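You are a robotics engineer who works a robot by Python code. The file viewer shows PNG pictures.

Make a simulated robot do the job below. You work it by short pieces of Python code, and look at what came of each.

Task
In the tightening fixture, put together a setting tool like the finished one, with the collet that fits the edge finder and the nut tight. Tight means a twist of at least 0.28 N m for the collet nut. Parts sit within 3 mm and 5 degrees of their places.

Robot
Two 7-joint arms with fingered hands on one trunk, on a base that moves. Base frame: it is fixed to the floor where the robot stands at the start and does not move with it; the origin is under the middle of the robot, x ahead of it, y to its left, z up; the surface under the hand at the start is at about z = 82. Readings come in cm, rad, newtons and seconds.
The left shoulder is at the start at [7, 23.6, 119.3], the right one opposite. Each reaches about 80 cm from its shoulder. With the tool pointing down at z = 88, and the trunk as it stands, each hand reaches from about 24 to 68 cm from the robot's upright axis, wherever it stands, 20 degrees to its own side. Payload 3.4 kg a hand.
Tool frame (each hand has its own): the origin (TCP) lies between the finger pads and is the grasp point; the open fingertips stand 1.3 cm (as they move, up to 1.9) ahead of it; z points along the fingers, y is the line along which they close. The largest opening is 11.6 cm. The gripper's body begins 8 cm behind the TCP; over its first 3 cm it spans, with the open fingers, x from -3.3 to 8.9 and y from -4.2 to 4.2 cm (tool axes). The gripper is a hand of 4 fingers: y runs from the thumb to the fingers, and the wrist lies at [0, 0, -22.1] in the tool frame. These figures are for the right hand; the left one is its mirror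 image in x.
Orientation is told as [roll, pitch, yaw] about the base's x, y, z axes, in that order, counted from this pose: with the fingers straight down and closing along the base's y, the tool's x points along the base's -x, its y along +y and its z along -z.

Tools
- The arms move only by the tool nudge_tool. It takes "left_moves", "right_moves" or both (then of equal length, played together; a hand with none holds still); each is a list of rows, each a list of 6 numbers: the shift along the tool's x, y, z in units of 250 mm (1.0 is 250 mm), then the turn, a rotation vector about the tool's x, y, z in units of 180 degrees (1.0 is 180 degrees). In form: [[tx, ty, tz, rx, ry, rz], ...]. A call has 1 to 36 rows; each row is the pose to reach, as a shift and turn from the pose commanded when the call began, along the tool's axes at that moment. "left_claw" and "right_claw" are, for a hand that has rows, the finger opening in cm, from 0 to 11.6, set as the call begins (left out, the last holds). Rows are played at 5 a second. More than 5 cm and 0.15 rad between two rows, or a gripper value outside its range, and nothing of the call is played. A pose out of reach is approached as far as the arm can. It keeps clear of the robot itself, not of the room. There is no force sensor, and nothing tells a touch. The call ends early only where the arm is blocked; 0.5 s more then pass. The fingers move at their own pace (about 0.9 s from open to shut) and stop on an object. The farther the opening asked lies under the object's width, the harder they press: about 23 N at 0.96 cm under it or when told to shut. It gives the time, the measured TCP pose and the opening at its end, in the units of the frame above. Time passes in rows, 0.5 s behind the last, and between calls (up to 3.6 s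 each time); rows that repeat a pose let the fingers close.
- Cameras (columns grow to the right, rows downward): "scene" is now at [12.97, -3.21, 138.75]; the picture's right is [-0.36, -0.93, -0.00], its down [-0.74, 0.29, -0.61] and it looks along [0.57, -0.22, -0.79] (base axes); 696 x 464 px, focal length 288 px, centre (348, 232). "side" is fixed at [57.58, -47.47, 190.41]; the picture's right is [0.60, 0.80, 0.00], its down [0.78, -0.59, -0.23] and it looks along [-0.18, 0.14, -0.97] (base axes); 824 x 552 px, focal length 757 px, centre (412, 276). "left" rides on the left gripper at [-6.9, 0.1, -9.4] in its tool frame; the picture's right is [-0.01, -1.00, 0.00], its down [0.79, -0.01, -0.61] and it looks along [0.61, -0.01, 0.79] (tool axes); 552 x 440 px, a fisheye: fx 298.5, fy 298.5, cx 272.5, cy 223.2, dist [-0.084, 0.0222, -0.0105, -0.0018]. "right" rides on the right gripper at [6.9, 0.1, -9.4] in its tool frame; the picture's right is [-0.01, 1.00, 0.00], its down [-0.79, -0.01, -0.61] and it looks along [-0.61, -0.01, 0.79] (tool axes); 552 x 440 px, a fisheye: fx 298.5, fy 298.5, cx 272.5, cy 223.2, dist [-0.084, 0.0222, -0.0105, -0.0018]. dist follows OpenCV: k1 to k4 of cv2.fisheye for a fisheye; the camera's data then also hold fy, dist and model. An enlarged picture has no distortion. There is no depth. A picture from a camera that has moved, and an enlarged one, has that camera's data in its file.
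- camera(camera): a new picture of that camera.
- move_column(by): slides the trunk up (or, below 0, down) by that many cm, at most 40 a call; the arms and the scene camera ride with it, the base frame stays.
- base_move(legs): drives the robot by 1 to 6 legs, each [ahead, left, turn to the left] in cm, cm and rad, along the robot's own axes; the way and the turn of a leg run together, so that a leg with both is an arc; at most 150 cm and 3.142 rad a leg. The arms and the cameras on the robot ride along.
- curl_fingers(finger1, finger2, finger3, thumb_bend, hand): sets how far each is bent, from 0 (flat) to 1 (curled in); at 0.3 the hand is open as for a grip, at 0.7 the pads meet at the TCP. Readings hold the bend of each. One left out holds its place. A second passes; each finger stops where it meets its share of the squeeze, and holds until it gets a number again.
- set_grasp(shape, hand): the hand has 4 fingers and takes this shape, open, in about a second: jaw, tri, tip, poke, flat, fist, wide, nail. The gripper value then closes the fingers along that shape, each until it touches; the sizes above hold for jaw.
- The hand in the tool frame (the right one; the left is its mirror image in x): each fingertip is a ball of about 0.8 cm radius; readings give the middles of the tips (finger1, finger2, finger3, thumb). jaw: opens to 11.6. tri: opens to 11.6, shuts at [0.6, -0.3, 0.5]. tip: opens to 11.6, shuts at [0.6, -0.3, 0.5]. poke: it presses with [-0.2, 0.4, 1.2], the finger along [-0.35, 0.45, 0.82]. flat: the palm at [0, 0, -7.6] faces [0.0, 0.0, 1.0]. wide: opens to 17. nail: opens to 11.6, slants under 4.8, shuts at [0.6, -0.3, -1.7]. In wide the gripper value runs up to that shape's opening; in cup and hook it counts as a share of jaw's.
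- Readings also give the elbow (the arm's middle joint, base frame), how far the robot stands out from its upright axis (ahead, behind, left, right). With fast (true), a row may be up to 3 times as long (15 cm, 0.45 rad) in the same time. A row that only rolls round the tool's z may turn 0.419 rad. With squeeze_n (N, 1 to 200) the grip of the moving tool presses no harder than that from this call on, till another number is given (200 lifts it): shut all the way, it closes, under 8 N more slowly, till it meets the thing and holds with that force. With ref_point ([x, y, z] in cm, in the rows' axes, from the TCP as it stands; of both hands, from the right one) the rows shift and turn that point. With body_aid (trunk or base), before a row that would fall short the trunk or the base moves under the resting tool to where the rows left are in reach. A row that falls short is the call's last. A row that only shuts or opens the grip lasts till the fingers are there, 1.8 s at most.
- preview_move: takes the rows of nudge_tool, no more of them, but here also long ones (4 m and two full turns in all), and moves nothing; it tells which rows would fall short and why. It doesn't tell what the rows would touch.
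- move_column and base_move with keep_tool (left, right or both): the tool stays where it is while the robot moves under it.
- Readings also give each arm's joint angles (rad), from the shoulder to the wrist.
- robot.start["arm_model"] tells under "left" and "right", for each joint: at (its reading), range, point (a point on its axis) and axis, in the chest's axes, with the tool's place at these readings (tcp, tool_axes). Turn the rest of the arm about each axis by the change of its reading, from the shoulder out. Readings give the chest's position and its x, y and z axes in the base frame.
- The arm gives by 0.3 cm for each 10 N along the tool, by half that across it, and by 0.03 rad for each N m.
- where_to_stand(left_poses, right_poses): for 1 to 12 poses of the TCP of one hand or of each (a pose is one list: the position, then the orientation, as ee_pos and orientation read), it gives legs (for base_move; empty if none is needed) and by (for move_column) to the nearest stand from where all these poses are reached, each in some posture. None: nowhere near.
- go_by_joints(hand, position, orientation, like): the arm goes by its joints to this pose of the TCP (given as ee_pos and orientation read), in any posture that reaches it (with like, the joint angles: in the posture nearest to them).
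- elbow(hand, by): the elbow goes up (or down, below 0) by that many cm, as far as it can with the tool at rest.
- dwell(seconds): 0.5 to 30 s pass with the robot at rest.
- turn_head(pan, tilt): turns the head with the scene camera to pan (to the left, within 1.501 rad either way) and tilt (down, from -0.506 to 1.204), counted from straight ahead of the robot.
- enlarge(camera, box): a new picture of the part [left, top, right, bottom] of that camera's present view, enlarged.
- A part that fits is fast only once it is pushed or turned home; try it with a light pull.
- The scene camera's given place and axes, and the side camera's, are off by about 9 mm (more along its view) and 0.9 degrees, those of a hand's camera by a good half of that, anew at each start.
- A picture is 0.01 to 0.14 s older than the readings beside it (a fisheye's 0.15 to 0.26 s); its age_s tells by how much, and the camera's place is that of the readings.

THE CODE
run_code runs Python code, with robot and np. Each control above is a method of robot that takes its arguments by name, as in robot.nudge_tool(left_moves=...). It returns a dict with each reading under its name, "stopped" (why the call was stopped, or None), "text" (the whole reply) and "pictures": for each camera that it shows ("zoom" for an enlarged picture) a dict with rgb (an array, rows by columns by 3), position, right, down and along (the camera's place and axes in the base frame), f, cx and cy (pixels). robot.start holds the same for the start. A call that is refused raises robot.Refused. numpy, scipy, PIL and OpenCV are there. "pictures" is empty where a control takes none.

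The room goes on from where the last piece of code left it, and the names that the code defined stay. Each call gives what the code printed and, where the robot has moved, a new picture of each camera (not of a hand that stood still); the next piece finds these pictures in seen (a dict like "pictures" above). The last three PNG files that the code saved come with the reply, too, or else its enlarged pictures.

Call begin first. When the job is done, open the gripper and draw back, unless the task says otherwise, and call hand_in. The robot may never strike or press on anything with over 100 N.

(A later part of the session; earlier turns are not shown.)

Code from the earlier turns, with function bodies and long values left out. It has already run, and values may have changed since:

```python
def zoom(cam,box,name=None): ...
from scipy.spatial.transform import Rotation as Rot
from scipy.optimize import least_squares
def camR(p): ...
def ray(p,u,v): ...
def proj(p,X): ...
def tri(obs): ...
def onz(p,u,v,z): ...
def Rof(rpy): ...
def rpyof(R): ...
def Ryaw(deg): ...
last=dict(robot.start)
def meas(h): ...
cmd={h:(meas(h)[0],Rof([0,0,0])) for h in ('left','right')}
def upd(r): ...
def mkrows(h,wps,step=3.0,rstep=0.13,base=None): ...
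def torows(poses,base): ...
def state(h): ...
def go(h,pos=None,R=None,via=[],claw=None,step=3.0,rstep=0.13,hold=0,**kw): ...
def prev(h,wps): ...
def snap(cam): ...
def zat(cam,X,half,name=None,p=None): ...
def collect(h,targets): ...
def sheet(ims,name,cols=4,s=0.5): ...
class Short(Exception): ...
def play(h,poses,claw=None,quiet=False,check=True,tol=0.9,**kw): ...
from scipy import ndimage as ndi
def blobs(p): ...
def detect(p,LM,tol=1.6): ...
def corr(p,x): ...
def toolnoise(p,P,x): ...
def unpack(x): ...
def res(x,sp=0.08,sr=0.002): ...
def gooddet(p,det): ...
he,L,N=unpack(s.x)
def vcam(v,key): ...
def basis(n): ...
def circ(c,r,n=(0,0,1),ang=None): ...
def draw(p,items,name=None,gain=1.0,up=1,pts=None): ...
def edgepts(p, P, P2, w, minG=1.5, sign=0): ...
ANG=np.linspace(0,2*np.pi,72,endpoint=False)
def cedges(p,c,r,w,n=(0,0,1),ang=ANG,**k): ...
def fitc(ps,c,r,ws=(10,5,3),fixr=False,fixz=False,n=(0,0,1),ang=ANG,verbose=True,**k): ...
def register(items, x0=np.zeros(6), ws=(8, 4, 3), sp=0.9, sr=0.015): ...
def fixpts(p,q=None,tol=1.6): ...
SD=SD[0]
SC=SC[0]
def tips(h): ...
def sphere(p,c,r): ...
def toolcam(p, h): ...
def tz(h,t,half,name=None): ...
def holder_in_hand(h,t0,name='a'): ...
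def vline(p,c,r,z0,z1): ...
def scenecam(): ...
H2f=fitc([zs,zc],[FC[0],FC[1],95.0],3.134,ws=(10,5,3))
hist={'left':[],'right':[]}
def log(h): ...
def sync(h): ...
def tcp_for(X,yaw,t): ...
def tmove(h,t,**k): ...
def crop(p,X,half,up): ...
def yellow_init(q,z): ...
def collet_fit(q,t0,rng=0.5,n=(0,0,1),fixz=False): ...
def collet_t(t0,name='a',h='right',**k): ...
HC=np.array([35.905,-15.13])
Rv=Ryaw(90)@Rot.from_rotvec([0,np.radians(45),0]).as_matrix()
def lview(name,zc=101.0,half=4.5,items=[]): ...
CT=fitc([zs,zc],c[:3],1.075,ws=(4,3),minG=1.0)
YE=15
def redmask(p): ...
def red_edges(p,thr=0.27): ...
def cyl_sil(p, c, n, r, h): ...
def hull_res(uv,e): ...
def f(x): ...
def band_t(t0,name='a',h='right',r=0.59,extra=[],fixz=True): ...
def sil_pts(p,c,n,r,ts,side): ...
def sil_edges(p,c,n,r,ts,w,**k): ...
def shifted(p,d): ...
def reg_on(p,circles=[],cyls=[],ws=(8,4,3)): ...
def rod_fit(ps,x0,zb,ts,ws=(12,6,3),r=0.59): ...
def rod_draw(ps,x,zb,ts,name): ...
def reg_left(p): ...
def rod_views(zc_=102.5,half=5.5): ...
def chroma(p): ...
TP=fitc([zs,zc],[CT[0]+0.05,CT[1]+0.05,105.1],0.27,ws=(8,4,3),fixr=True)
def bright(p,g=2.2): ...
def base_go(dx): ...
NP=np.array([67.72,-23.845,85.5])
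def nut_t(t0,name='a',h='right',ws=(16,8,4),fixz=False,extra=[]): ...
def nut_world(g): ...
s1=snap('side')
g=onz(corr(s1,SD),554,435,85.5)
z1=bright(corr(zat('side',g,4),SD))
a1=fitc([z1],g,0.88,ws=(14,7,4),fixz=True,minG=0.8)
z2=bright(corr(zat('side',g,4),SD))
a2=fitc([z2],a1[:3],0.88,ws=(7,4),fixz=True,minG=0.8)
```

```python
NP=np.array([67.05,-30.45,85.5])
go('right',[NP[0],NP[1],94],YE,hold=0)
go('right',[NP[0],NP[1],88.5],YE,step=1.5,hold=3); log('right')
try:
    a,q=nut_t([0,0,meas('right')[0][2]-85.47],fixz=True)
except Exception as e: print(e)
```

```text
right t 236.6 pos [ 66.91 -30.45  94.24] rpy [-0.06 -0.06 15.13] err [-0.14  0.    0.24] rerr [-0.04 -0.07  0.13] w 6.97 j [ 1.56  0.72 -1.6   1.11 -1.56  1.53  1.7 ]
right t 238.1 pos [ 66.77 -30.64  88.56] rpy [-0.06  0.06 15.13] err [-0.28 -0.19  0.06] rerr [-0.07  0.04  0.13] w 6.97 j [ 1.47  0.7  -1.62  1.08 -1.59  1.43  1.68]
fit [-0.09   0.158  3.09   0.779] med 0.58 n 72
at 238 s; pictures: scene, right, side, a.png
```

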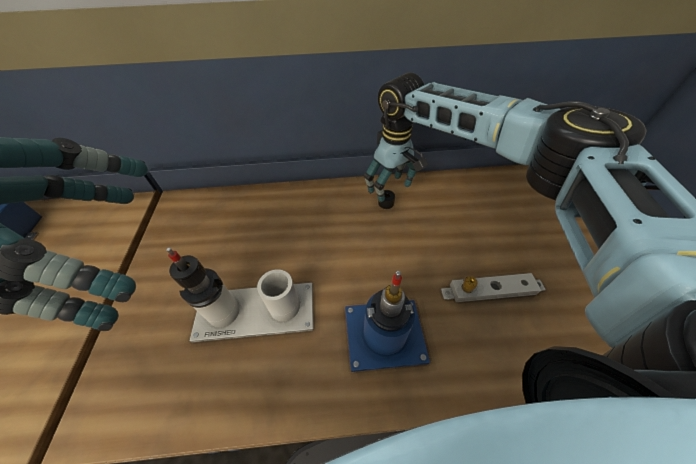

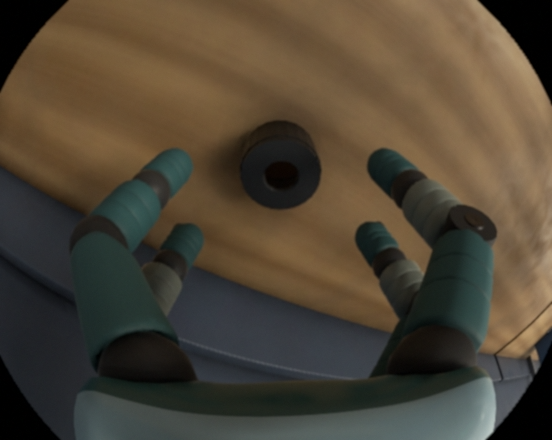

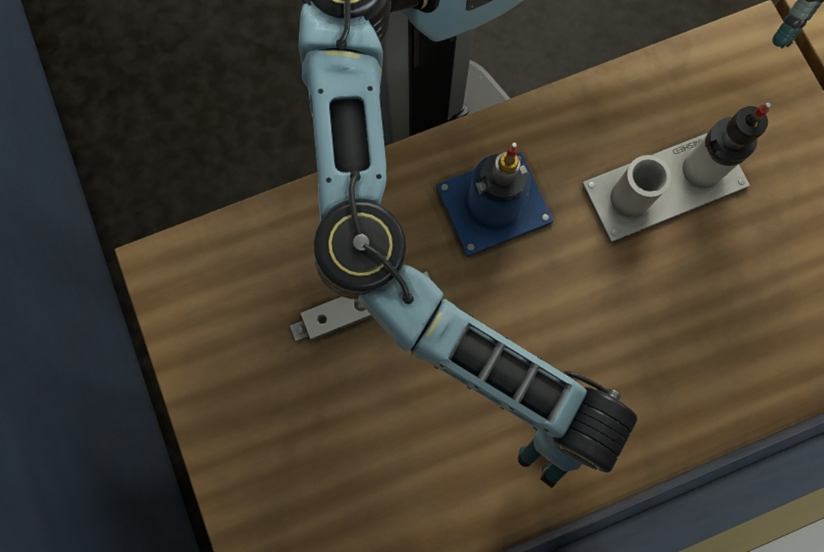

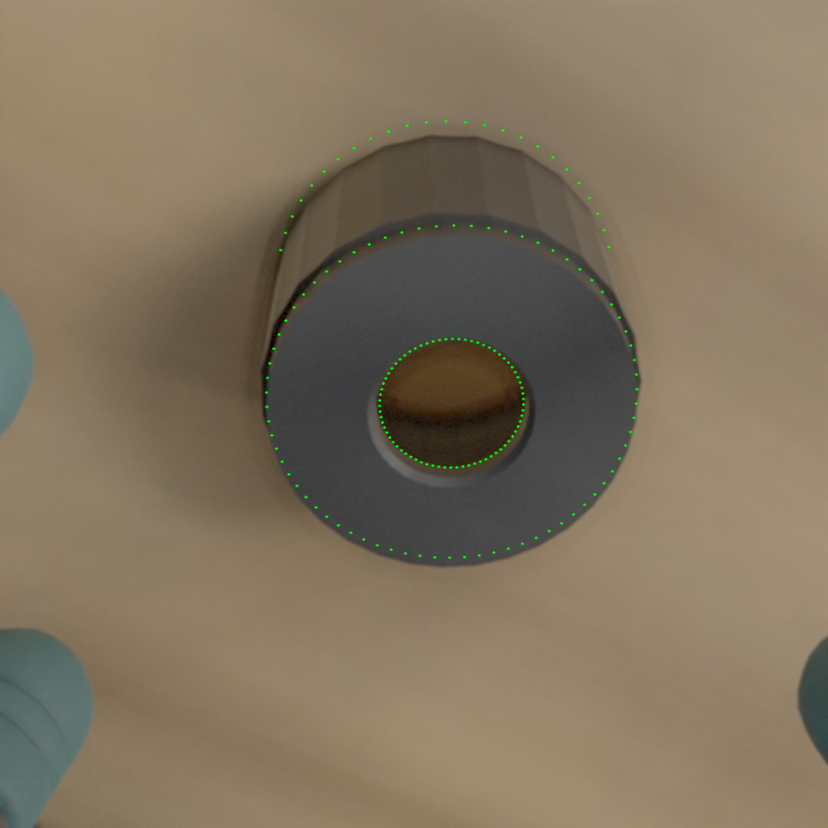

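```python
tmove('right',[-0.2,0.12,0],quiet=True)
go('right',np.r_[cmd['right'][0][:2],84.6],step=1.0,hold=3)
def nut_t(t0,name='a',h='right',ws=(16,8,4),fixz=False,extra=[]):
    q=bright(tz(h,t0,3.0),2.0)
    a=fitc([q],t0,2.03,ws=ws,fixr=True,fixz=fixz,minG=0.8,ang=np.linspace(np.pi/2-0.2,3*np.pi/2+0.2,50))
    draw(q,[circ(a[:3],a[3]),circ(a[:3],0.9),circ(a[:3]+[0,0,3],2.1,ang=np.linspace(-1.3,1.3,25))]+extra,name,up=1.5); return a,q
a,q=nut_t([0,0,meas('right')[0][2]-85.5],fixz=True)
```

```text
right t 240.4 pos [ 67.   -30.5   84.74] rpy [-0.06  0.06 15.13] err [-0.212 -0.218  0.14 ] rerr [-0.07  0.04  0.13] w 6.97 j [ 1.4   0.65 -1.63  1.   -1.6   1.36  1.66]
fit [ 0.257  0.019 -0.76   2.03 ] med 0.74 n 50
at 240 s; pictures: scene, right, side, a.png
```

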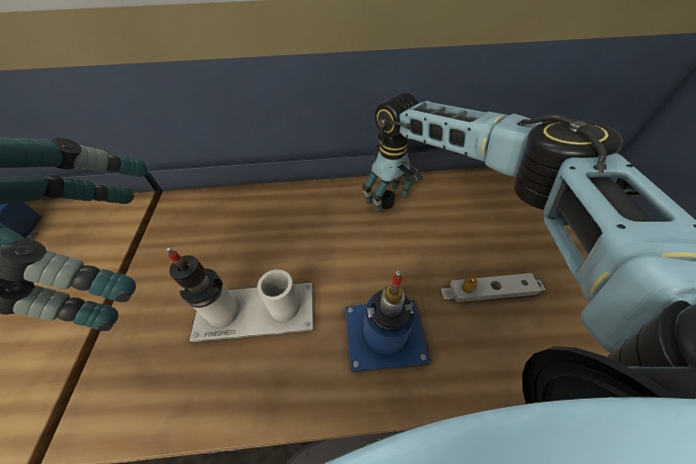

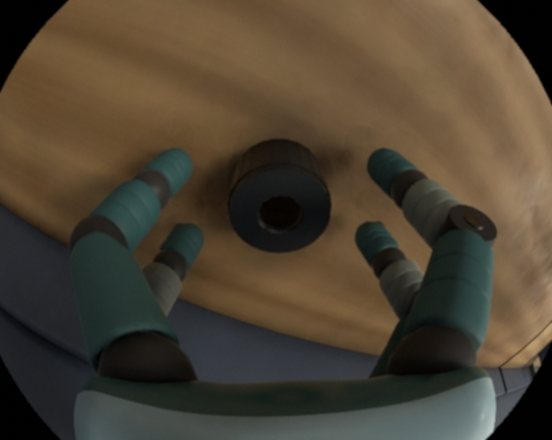

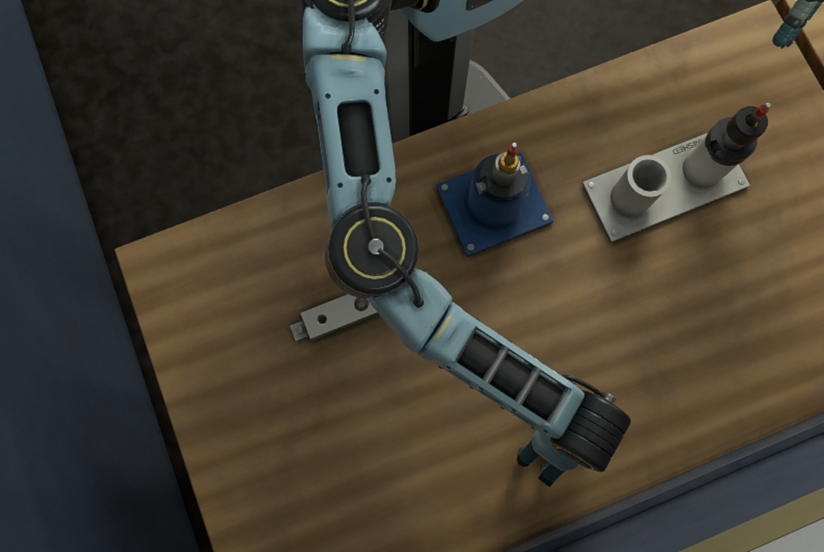

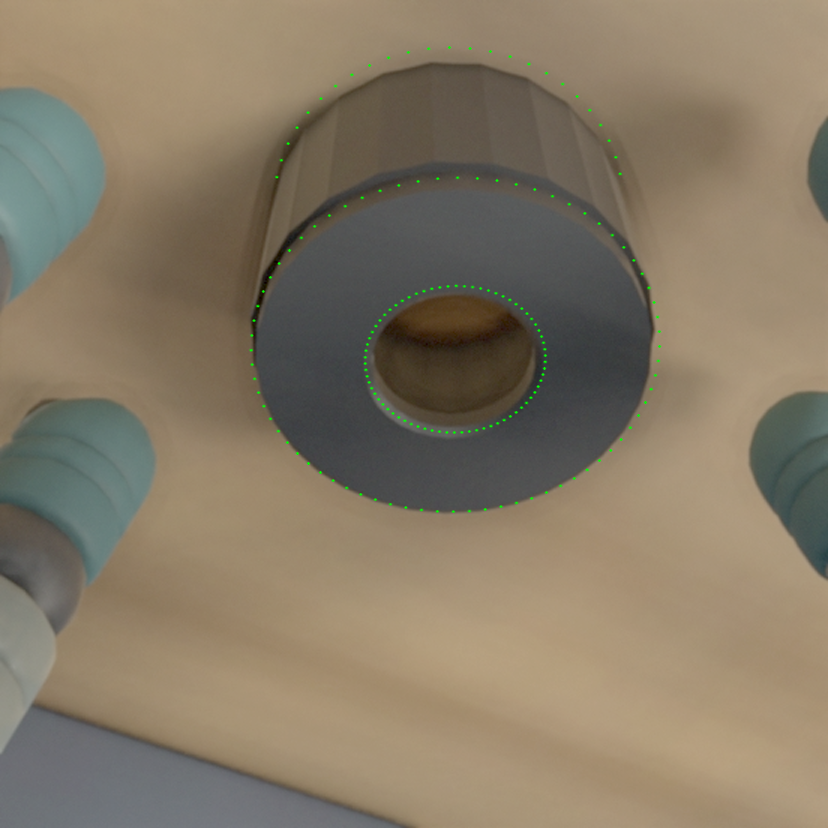

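```python
tmove('right',[0.1,0,0],hold=2,quiet=True)
go('right',claw=0,hold=8,squeeze_n=7.5); print(tips('right'))
go('right',claw=0,hold=4,squeeze_n=18); print(tips('right'))
tmove('right',[0,0,-3],step=0.6,hold=3); print(tips('right'))
def nut_t(t0,name='a',h='right',ws=(16,8,4),fixz=False,extra=[]):
    q=bright(tz(h,t0,3.0),2.0)
    a=fitc([q],t0,1.98,ws=ws,fixr=True,fixz=fixz,minG=0.8,ang=np.linspace(np.pi/2-0.1,3*np.pi/2+0.1,50))
    draw(q,[circ(a[:3],a[3]),circ(a[:3],0.9),circ(a[:3]+[0,0,3],2.1,ang=np.linspace(-1.3,1.3,25))]+extra,name,up=1.5); return a,q
a,q=nut_t([0.1,0,-0.76],fixz=True)
```

```text
right t 244.7 pos [ 66.93 -30.46  84.79] rpy [-0.06 -0.06 15.13] err [-0.186 -0.152  0.19 ] rerr [-0.04 -0.07  0.13] w 2.1 j [ 1.4   0.66 -1.63  1.01 -1.6   1.36  1.66]
[[ 1.86  1.65  0.44]
 [-1.89  2.07  0.42]
 [-1.96 -2.14  0.36]
 [ 1.9  -1.54  0.35]]
right t 245.8 pos [ 66.94 -30.44  84.79] rpy [-0.06 -0.06 15.13] err [-0.176 -0.132  0.19 ] rerr [-0.04 -0.07  0.13] w 1.91 j [ 1.4   0.66 -1.63  1.01 -1.6   1.35  1.66]
[[ 1.92  1.48  0.29]
 [-1.89  2.07  0.42]
 [-1.93 -2.01  0.45]
 [ 1.92 -1.3   0.27]]
right t 248.1 pos [ 67.04 -30.48  87.72] rpy [-0.06  0.06 15.13] err [-0.076 -0.172  0.12 ] rerr [-0.07  0.04  0.13] w 1.94 j [ 1.45  0.69 -1.61  1.06 -1.6   1.42  1.68]
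[[ 1.92  1.48  0.29]
 [-1.89  2.07  0.42]
 [-1.93 -2.01  0.45]
 [ 1.92 -1.3   0.27]]
fit [-0.127  0.039 -0.76   1.98 ] med 0.62 n 50
at 248 s; pictures: scene, right, side, a.png
```

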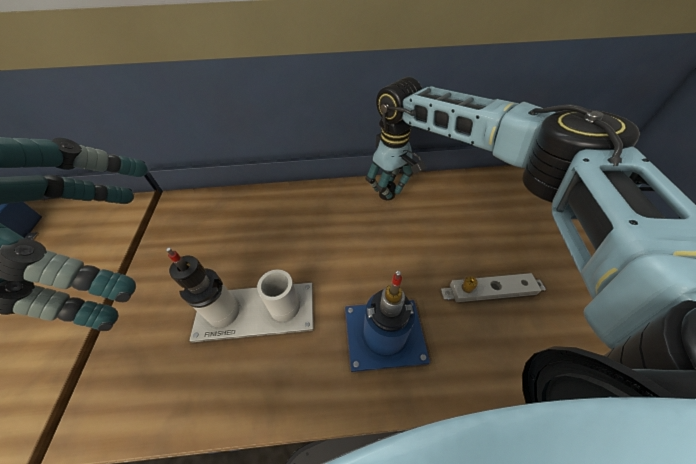

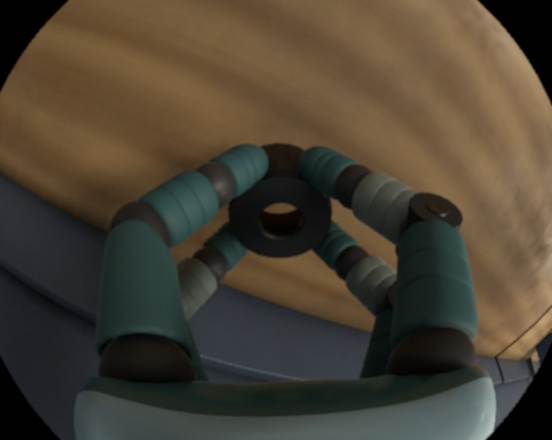

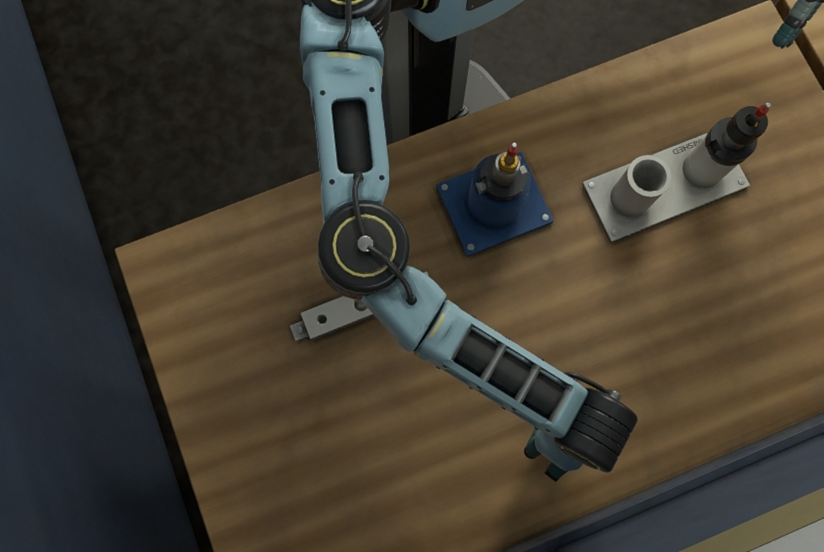

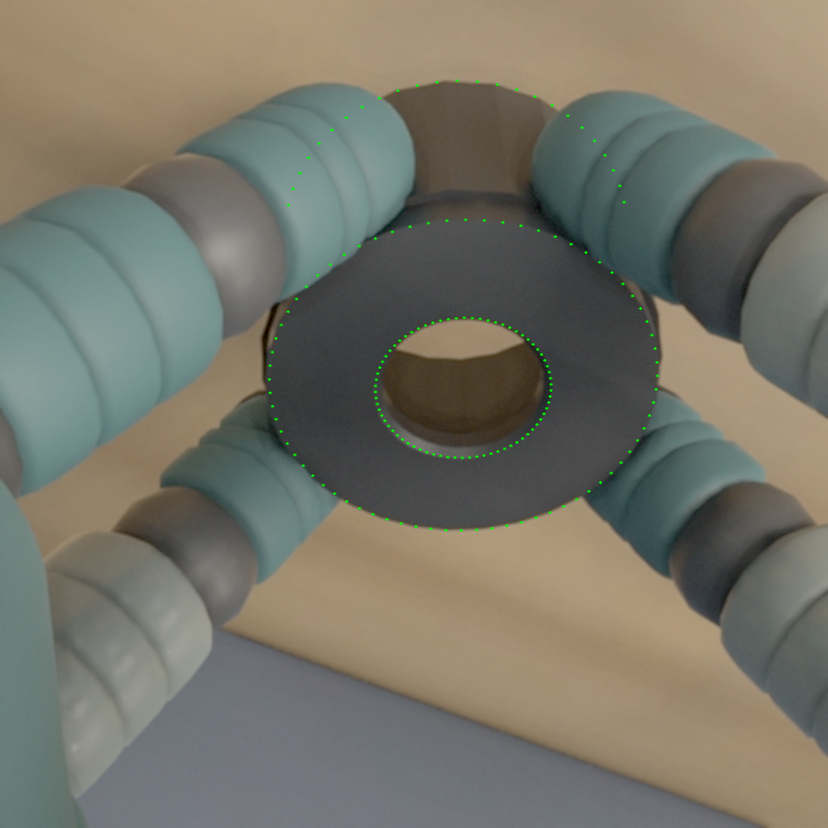

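```python
go('right',[64,-30.5,98],YE,step=2.5,quiet=True)
go('right',[50,-32,112],YE,step=2.5)
base_go(-8)
print(tips('right'))
a,q=nut_t([-0.13,0.04,-0.76],fixz=True,ws=(8,4))
```

```text
right t 253.0 pos [ 50.15 -32.06 112.12] rpy [-0.06  0.06 15.13] err [ 0.15 -0.06  0.12] rerr [-0.07  0.04  0.13] w 1.95 j [ 1.91  1.19 -1.43  1.83 -1.32  1.96  2.01]
None [8.05 0.16 0.  ] [-0.15  -0.08  -0.001]
left t 255.1 pos [ 32.78   9.8  119.13] rpy [ 0.29 44.86 90.07] err [-0.13   0.126  0.13 ] rerr [ 0.14  0.2  -0.02] w 11.51 j [ 2.14  1.25 -1.54  2.21 -0.68  1.22  1.04]
right t 255.1 pos [ 41.88 -31.88 112.01] rpy [-0.06 -0.06 15.13] err [0.112 0.402 0.01 ] rerr [-0.04 -0.07  0.18] w 1.95 j [ 1.91  1.19 -1.43  1.84 -1.32  1.96  2.01]
[[ 1.89  1.43  0.37]
 [-1.91  2.11  0.33]
 [-1.8  -2.08  0.35]
 [ 1.9  -1.34  0.3 ]]
fit [-0.21   0.023 -0.76   1.98 ] med 0.5 n 48
at 255 s; pictures: scene, right, left, side, a.png
```

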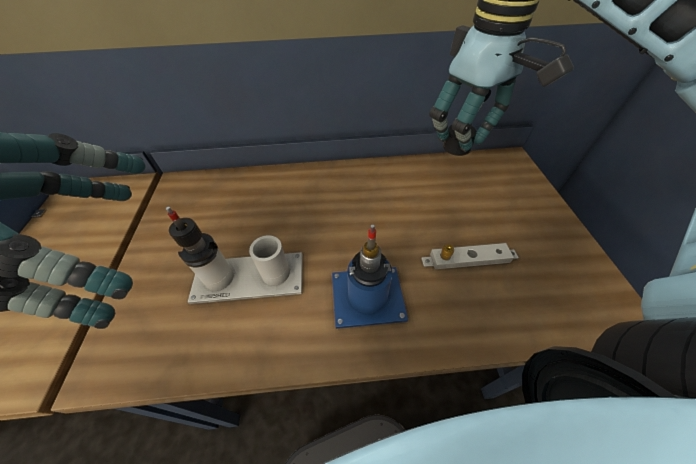

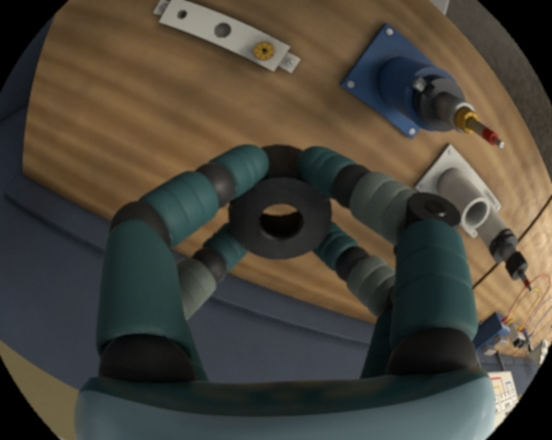

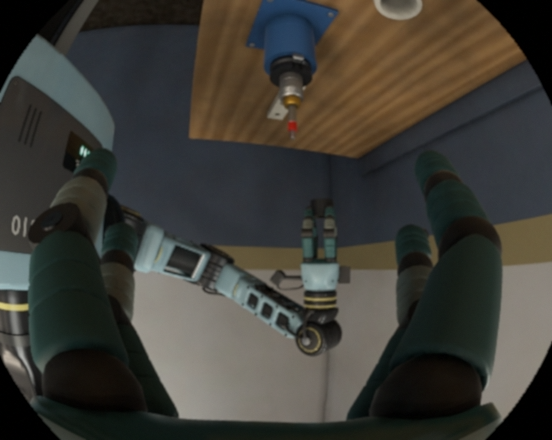

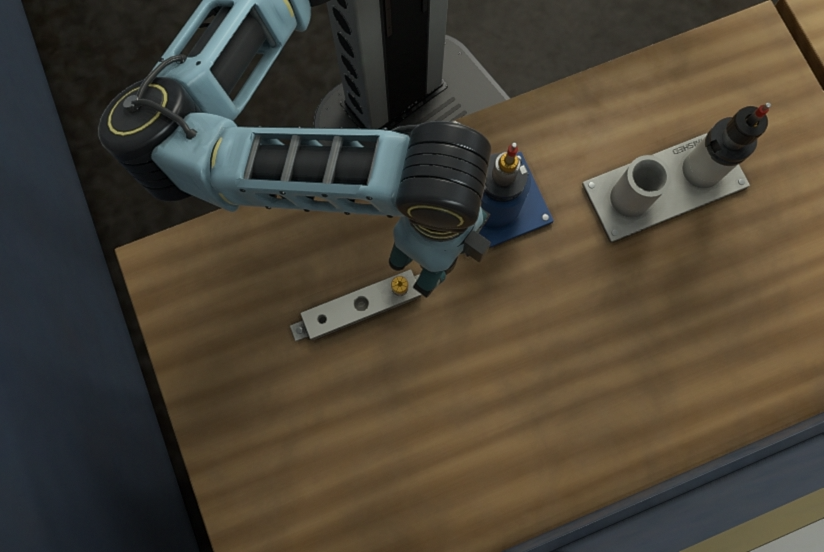

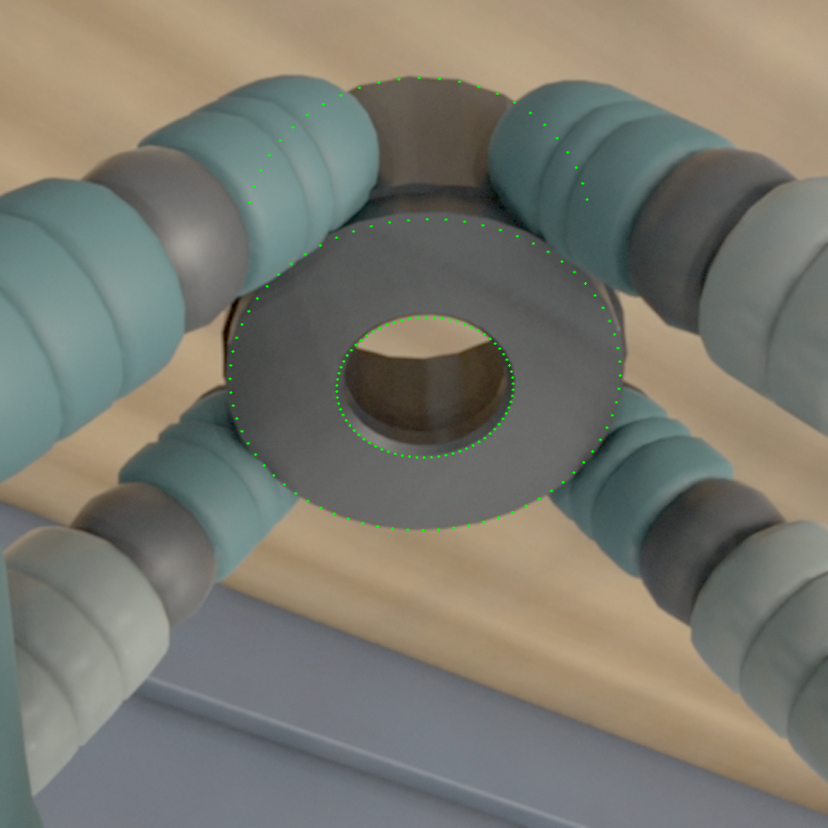

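```python
cmd['right']=(cmd['right'][0]+[0.05,0.25,0],cmd['right'][1])
def play2(pl,pr,**kw):
    n=max(len(pl),len(pr)); pl=pl+[pl[-1]]*(n-len(pl)); pr=pr+[pr[-1]]*(n-len(pr))
    a={'left_moves':torows(pl,cmd['left']),'right_moves':torows(pr,cmd['right'])}
    t=robot.preview_move(**a)['text']
    if 'short' in t: raise Short(t)
    r=upd(robot.nudge_tool(**a,**kw)); cmd['left']=pl[-1];cmd['right']=pr[-1]; state('left');state('right')
    if r['stopped'] or 'short' in r['text']: raise Short(r['text'])
play2(mkrows('left',[(np.array([35,3,108.]),Rv),(np.array([37,-1,101.]),Rv)],step=2),mkrows('right',[(np.array([37,-20,111.]),Ryaw(120))],step=2,rstep=0.14))
def spin(h,deg,dz=0,ref=(0,0,0),rate=0.25,hold=0,**kw):
    # turn about the vertical through the tool-frame point ref, by deg (about +z of the base), sinking by dz
    p0,Rc=cmd[h]; c=p0+Rc@np.array(ref,float); n=max(1,int(np.ceil(abs(np.radians(deg))/rate))); poses=[]
    for i in range(1,n+1):
        R=Rot.from_rotvec([0,0,np.radians(deg)*i/n]).as_matrix()@Rc; poses.append((c+[0,0,-dz*i/n]-R@np.array(ref,float),R))
    return play(h,poses+[poses[-1]]*hold,**kw)
spin('right',150,rate=0.3)
tN=np.array([-0.33,0.02,0])
go('right',tcp_for([HC[0]+0.03,HC[1]+0.02,109.0],270,tN),270,step=1.2,hold=3); print(tips('right'))
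a,q=nut_t([-0.2,0.04,-0.76],'b',fixz=True,ws=(8,4))
zl=lview('a',105,5.5)
zc=corr(zat('scene',[HC[0],HC[1],104],5),SC); draw(zc,[circ(CT[:3],CT[3]),circ(TP[:3],TP[3])],'c',gain=1.4,up=1.3)
```

```text
left t 258.6 pos [ 36.88  -0.69 101.01] rpy [ 0.34 44.86 90.07] err [-0.12  0.31  0.01] rerr [ 0.14  0.24 -0.17] w 11.51 j [ 1.83  0.89 -1.85  2.22 -1.18  0.67  1.13]
right t 258.6 pos [ 37.18 -20.02 111.04] rpy [ -0.17   0.   120.15] err [ 0.18 -0.02  0.04] rerr [ 0.09 -0.15  0.15] w 1.99 j [ 1.86  1.   -1.34  2.08 -1.19  1.89  0.64]
right t 261.1 pos [ 37.31 -20.08 111.01] rpy [  0.06   0.29 -89.95] err [ 0.31 -0.08  0.01] rerr [ 0.29 -0.06  0.05] w 1.99 j [ 1.83  1.   -1.32  2.09 -1.2   1.89 -1.98]
right t 263.4 pos [ 35.92 -14.91 108.92] rpy [  0.06   0.29 -89.95] err [ 0.005 -0.13  -0.08 ] rerr [ 0.29 -0.06  0.05] w 1.95 j [ 1.8   0.86 -1.34  2.13 -1.22  1.82 -1.81]
[[ 1.92  1.4   0.38]
 [-1.91  2.11  0.33]
 [-1.8  -2.08  0.35]
 [ 2.   -1.17  0.39]]
fit [-0.226  0.013 -0.76   1.98 ] med 0.67 n 49
at 263 s; pictures: scene, right, left, side, b.png, a.png, c.png
```

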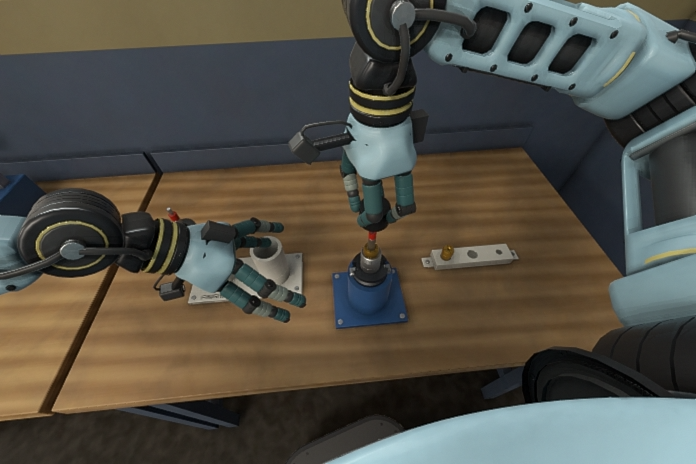

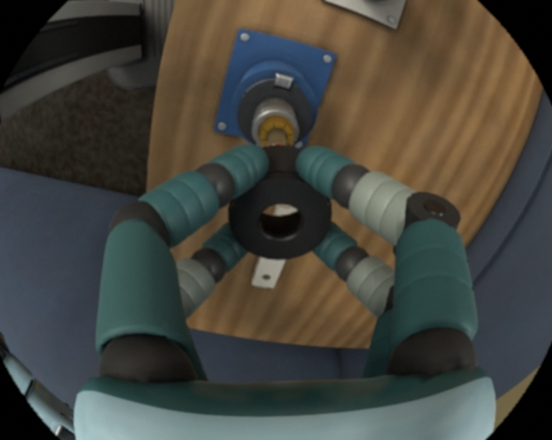

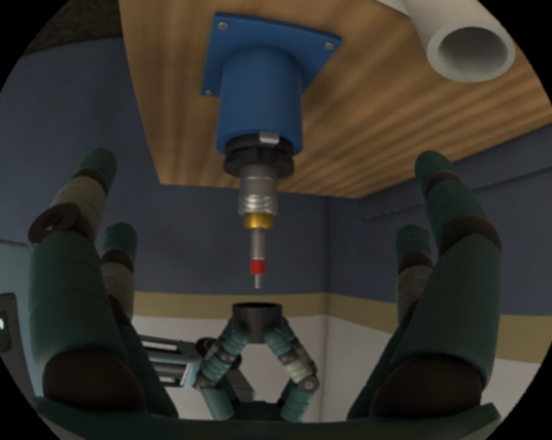

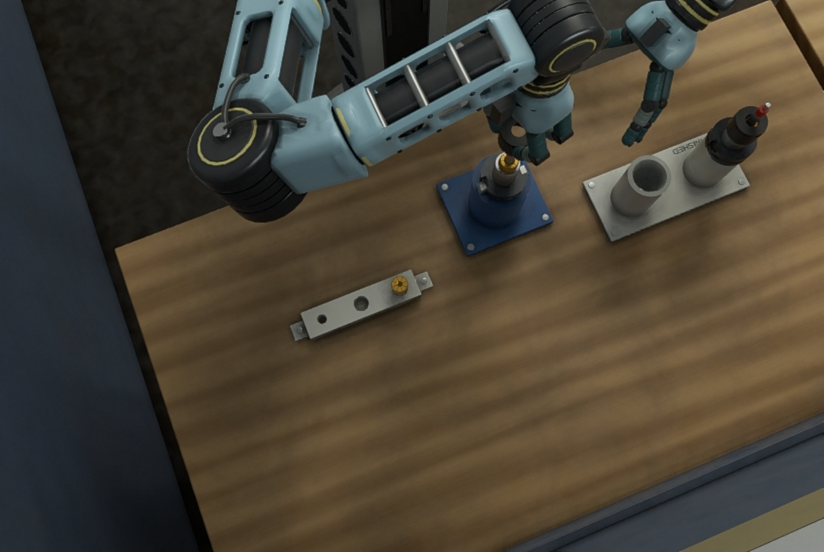

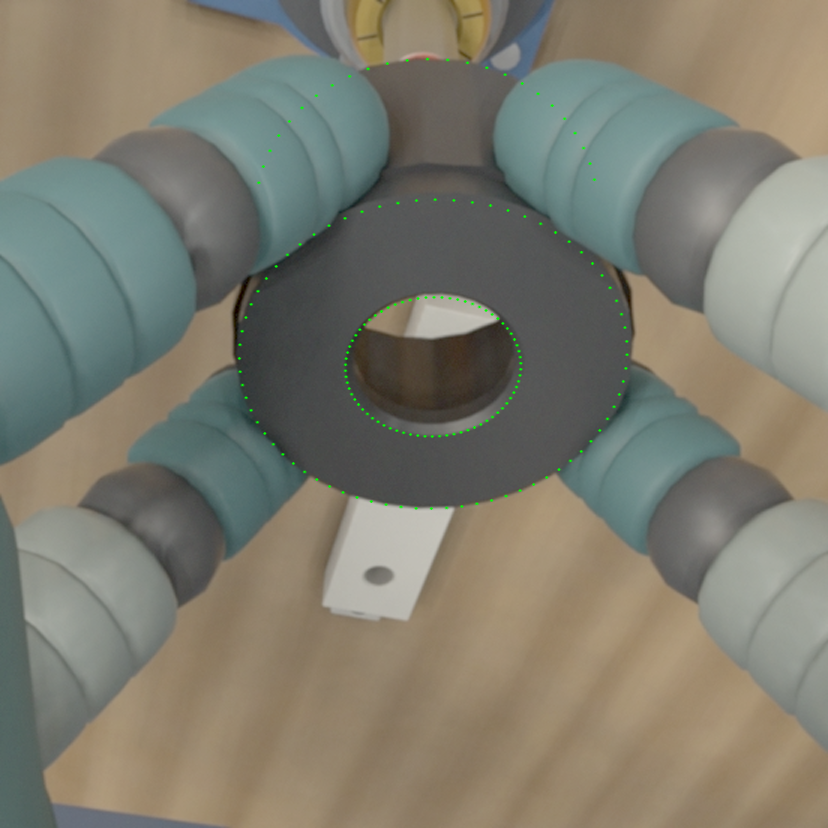

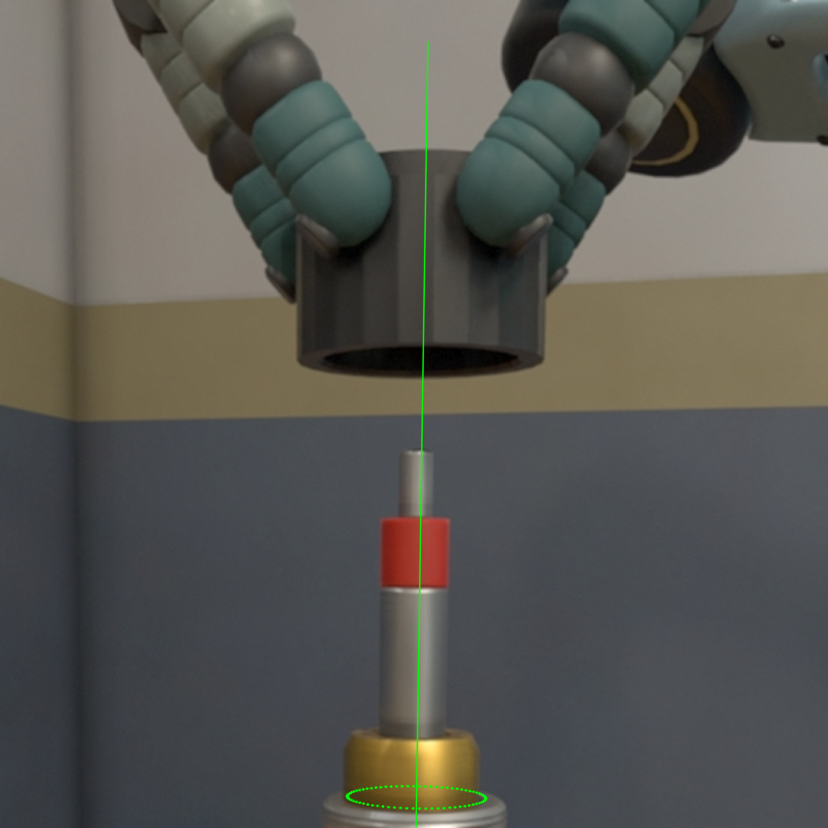

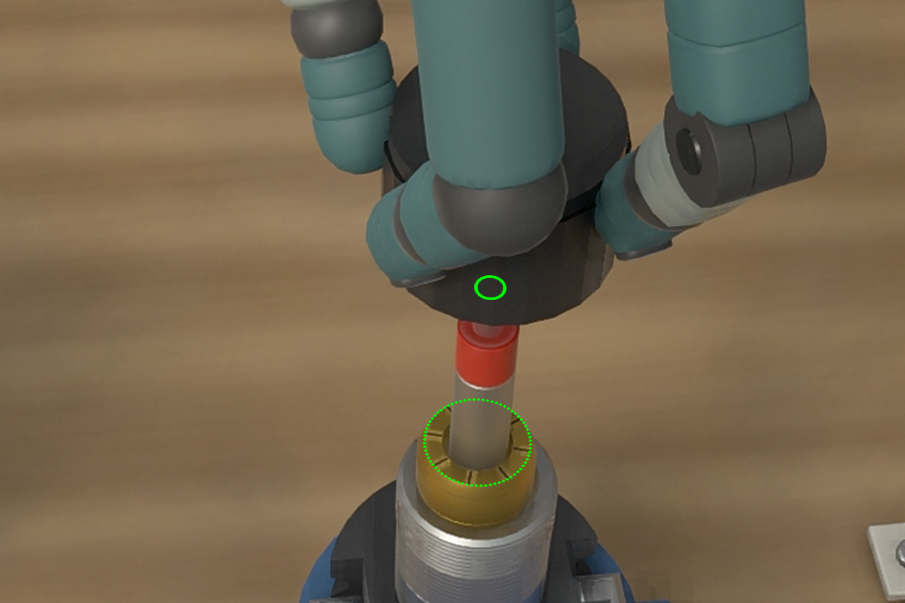

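```python
def nut_views(zc_,half=5.5,regleft=True):
    X=[CT[0],CT[1],zc_]
    pl=corr(zat('left',X,half),he['left'])
    global dL
    if regleft: pl,dL=reg_left(pl); dL=dL/pl['f']
    else: pl=shifted(pl,dL*pl['f'])
    pc,d2=reg_on(corr(zat('scene',[CT[0],CT[1],min(zc_,102.5)],6.5),SC),[H2f])
    pd,d3=reg_on(corr(zat('side',X,half),SD),[H2f])
    print('shifts',dL*pl['f'],d2,d3); return [bright(p,1.8) for p in(pl,pc,pd)]
def facing(p,c,lo,hi,n=30):
    d=p['position']-np.array(c); a0=np.arctan2(d[1],d[0]); return a0+np.radians(np.linspace(lo,hi,n))
def nut_items(ps,x):
    c=x[:3]; n=np.array([x[3],x[4],1.]); n/=np.linalg.norm(n); top=c+3.0*n
    pl,pc,pd=ps
    return [(pl,c,2.085,n,facing(pl,c,100,260) if pl['position'][2]<c[2] else facing(pl,c,-80,80)),(pc,c,2.085,n,facing(pc,c,-85,85,40)),(pc,top,1.99,n,facing(pc,c,95,265,40)),(pd,top,1.99,n,facing(pd,c,95,265,40)),(pd,c,2.085,n,facing(pd,c,-80,80,40)),(pd,top,0.88,n,ANG[::2])]
def nut_fit(ps,x0,ws=(10,6,3),name='a'):
    x=np.array(x0,float); ts=np.linspace(0.15,0.9,10)
    for w in ws:
        E=[cedges(p,c,r,w,n,a) for p,c,r,n,a in nut_items(ps,x)]; S=sil_edges(ps[0],x[:3],[x[3],x[4],1],2.09,ts,w)
        def f(y):
            o=[np.sum((proj(p,circ(c,r,n,a))-e)*nr,1) for (p,c,r,n,_),(a,e,nr) in zip(nut_items(ps,y),E) if len(a)]
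            o+=[np.sum((proj(ps[0],sil_pts(ps[0],y[:3],[y[3],y[4],1],2.09,t,sd))-e)*nr,1) for sd,t,e,nr in S if len(t)]
            return np.r_[np.concatenate(o),y[3:]/0.05]
        s=least_squares(f,x,loss='cauchy',f_scale=max(0.8,w/4)); x=s.x
    print('nut bottom centre - holder axis',x[:2]-HC,'z',x[2].round(2),'tilt',np.degrees(x[3:]),'med',np.median(abs(s.fun)).round(2))
    ims=[]
    for p in ps:
        q=crop(p,[CT[0],CT[1],x[2]+0.5],4.2,600/(8.4*p['f']/np.linalg.norm(p['position']-x[:3])))
        im=draw(q,[circ(c,r,n,a) for pp,c,r,n,a in nut_items(ps,x) if pp is p]); ims.append(im[::-1,::-1] if p is ps[0] else im)
    sheet(ims,name,cols=3,s=1); return x
ps=nut_views(103.5); xn=nut_fit(ps,[HC[0],HC[1]-0.1,106.7,0,0])
```

```text
collet width 2.484155799387928
shifts [0.873 0.   ] [-0.132  0.901] [-0.429  0.814]
nut bottom centre - holder axis [-0.033 -0.077] z 106.65 tilt [0.891 1.755] med 0.76
at 263 s; pictures: a.png
```

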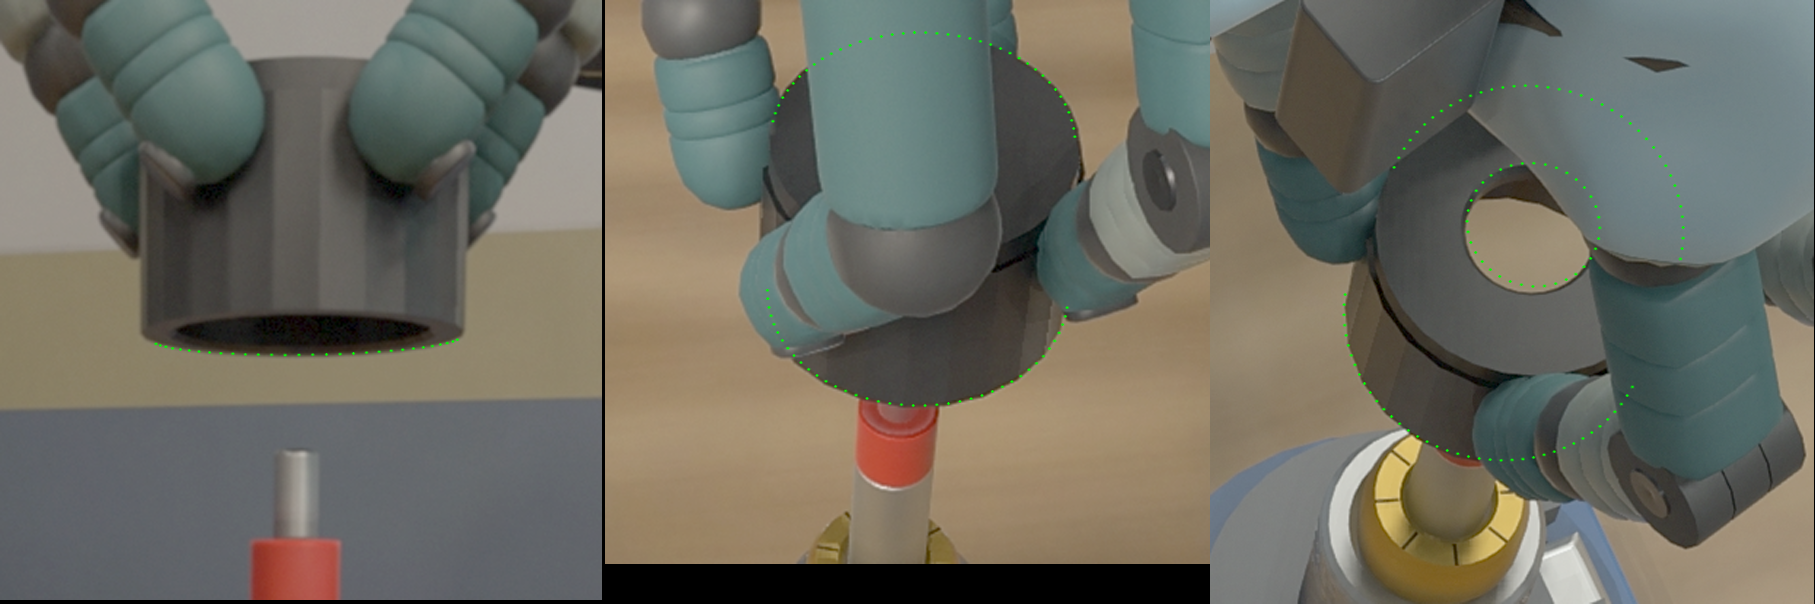

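```python
def adjust(h,c,dpos,rotvec=(0,0,0),**k):
    D=Rot.from_rotvec(rotvec).as_matrix(); p,R=cmd[h]; c=np.array(c,float)
    return go(h,c+D@(p-c)+np.array(dpos,float),D@R,**k)
adjust('right',xn[:3],[0.06,0.1,-4.0],[0.023,-0.014,0],step=0.8,hold=3)
ps=nut_views(102.5); xn=nut_fit(ps,[HC[0],HC[1],102.65,0,0])
```

```text
right t 265.7 pos [ 36.05 -14.64 104.97] rpy [  0.8    1.66 -89.73] err [ 0.108  0.094 -0.04 ] rerr [0.34 0.   0.27] w 1.95 j [ 1.75  0.91 -1.41  2.2  -1.31  1.72 -1.82]
collet width 2.4651031893402653
shifts [1.322 0.   ] [-0.237  0.814] [-0.046  0.168]
nut bottom centre - holder axis [0.073 0.144] z 102.74 tilt [ 0.033 -1.206] med 0.84
at 266 s; pictures: scene, right, side, a.png
```

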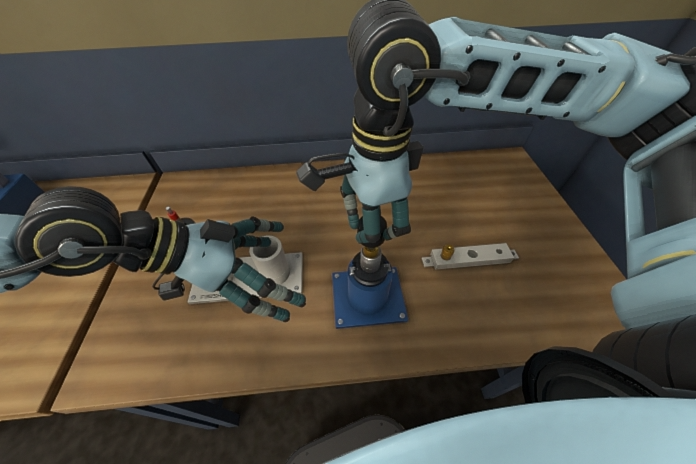

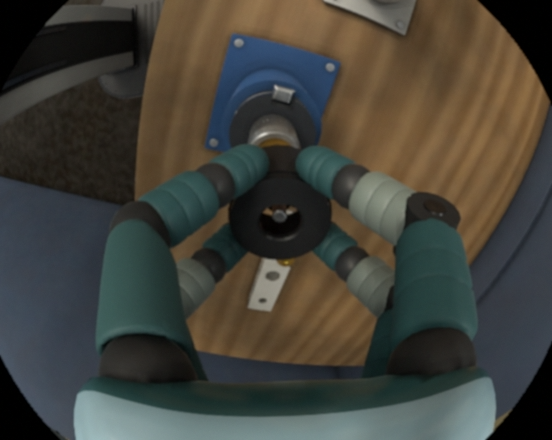

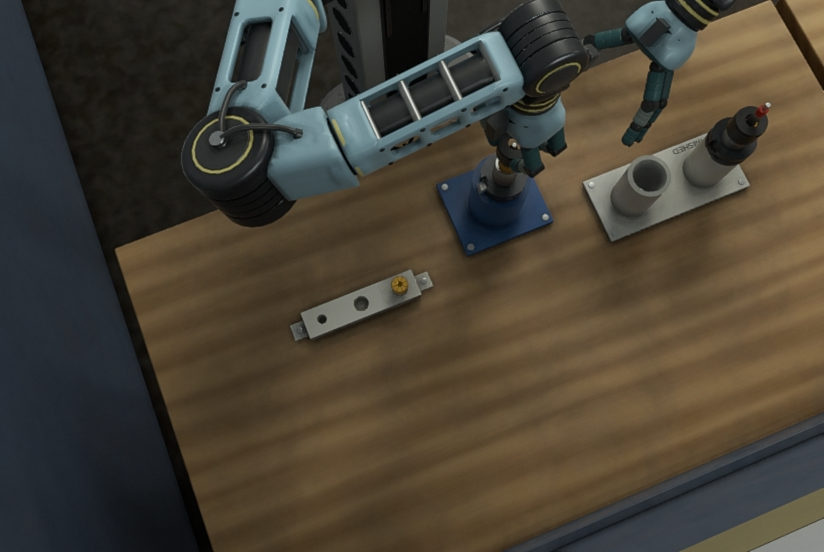

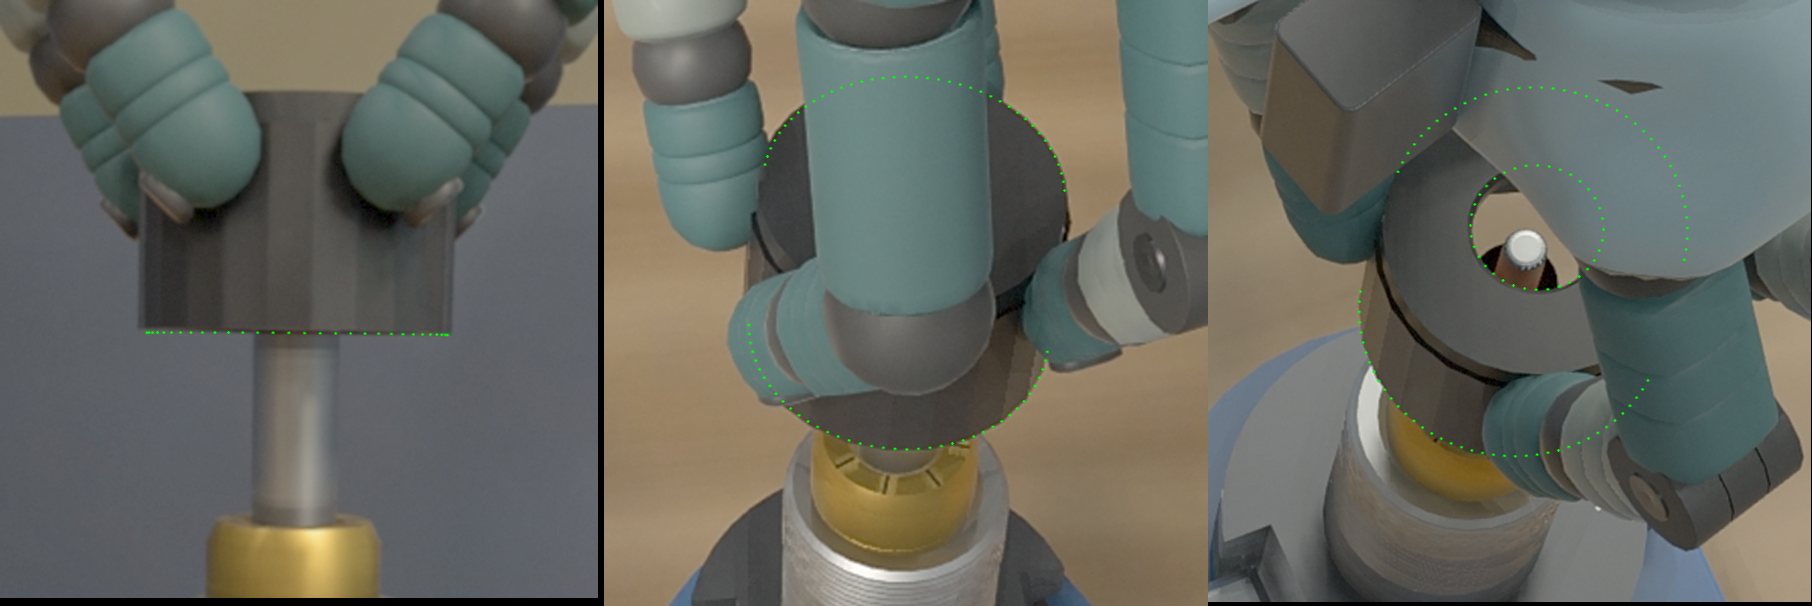

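```python
adjust('right',xn[:3],[-0.04,-0.08,-3.3],[-0.012,0,0],step=0.5,hold=3); print(tips('right'))
ps=nut_views(100.5,regleft=False); xn=nut_fit(ps,[HC[0],HC[1],99.45,0,0])
```

```text
right t 268.4 pos [ 35.98 -14.87 101.78] rpy [  0.74   0.52 -89.67] err [ 0.078 -0.083  0.074] rerr [-0.11  0.06  0.32] w 1.95 j [ 1.69  0.92 -1.46  2.23 -1.4   1.68 -1.81]
[[ 1.92  1.4   0.38]
 [-1.91  2.11  0.33]
 [-1.8  -2.08  0.35]
 [ 2.   -1.17  0.39]]
shifts [1.349 0.   ] [-0.181  0.526] [ 0.146 -0.203]
nut bottom centre - holder axis [ 0.102 -0.041] z 99.5 tilt [-0.341 -0.361] med 0.41
at 268 s; pictures: scene, right, side, a.png
```

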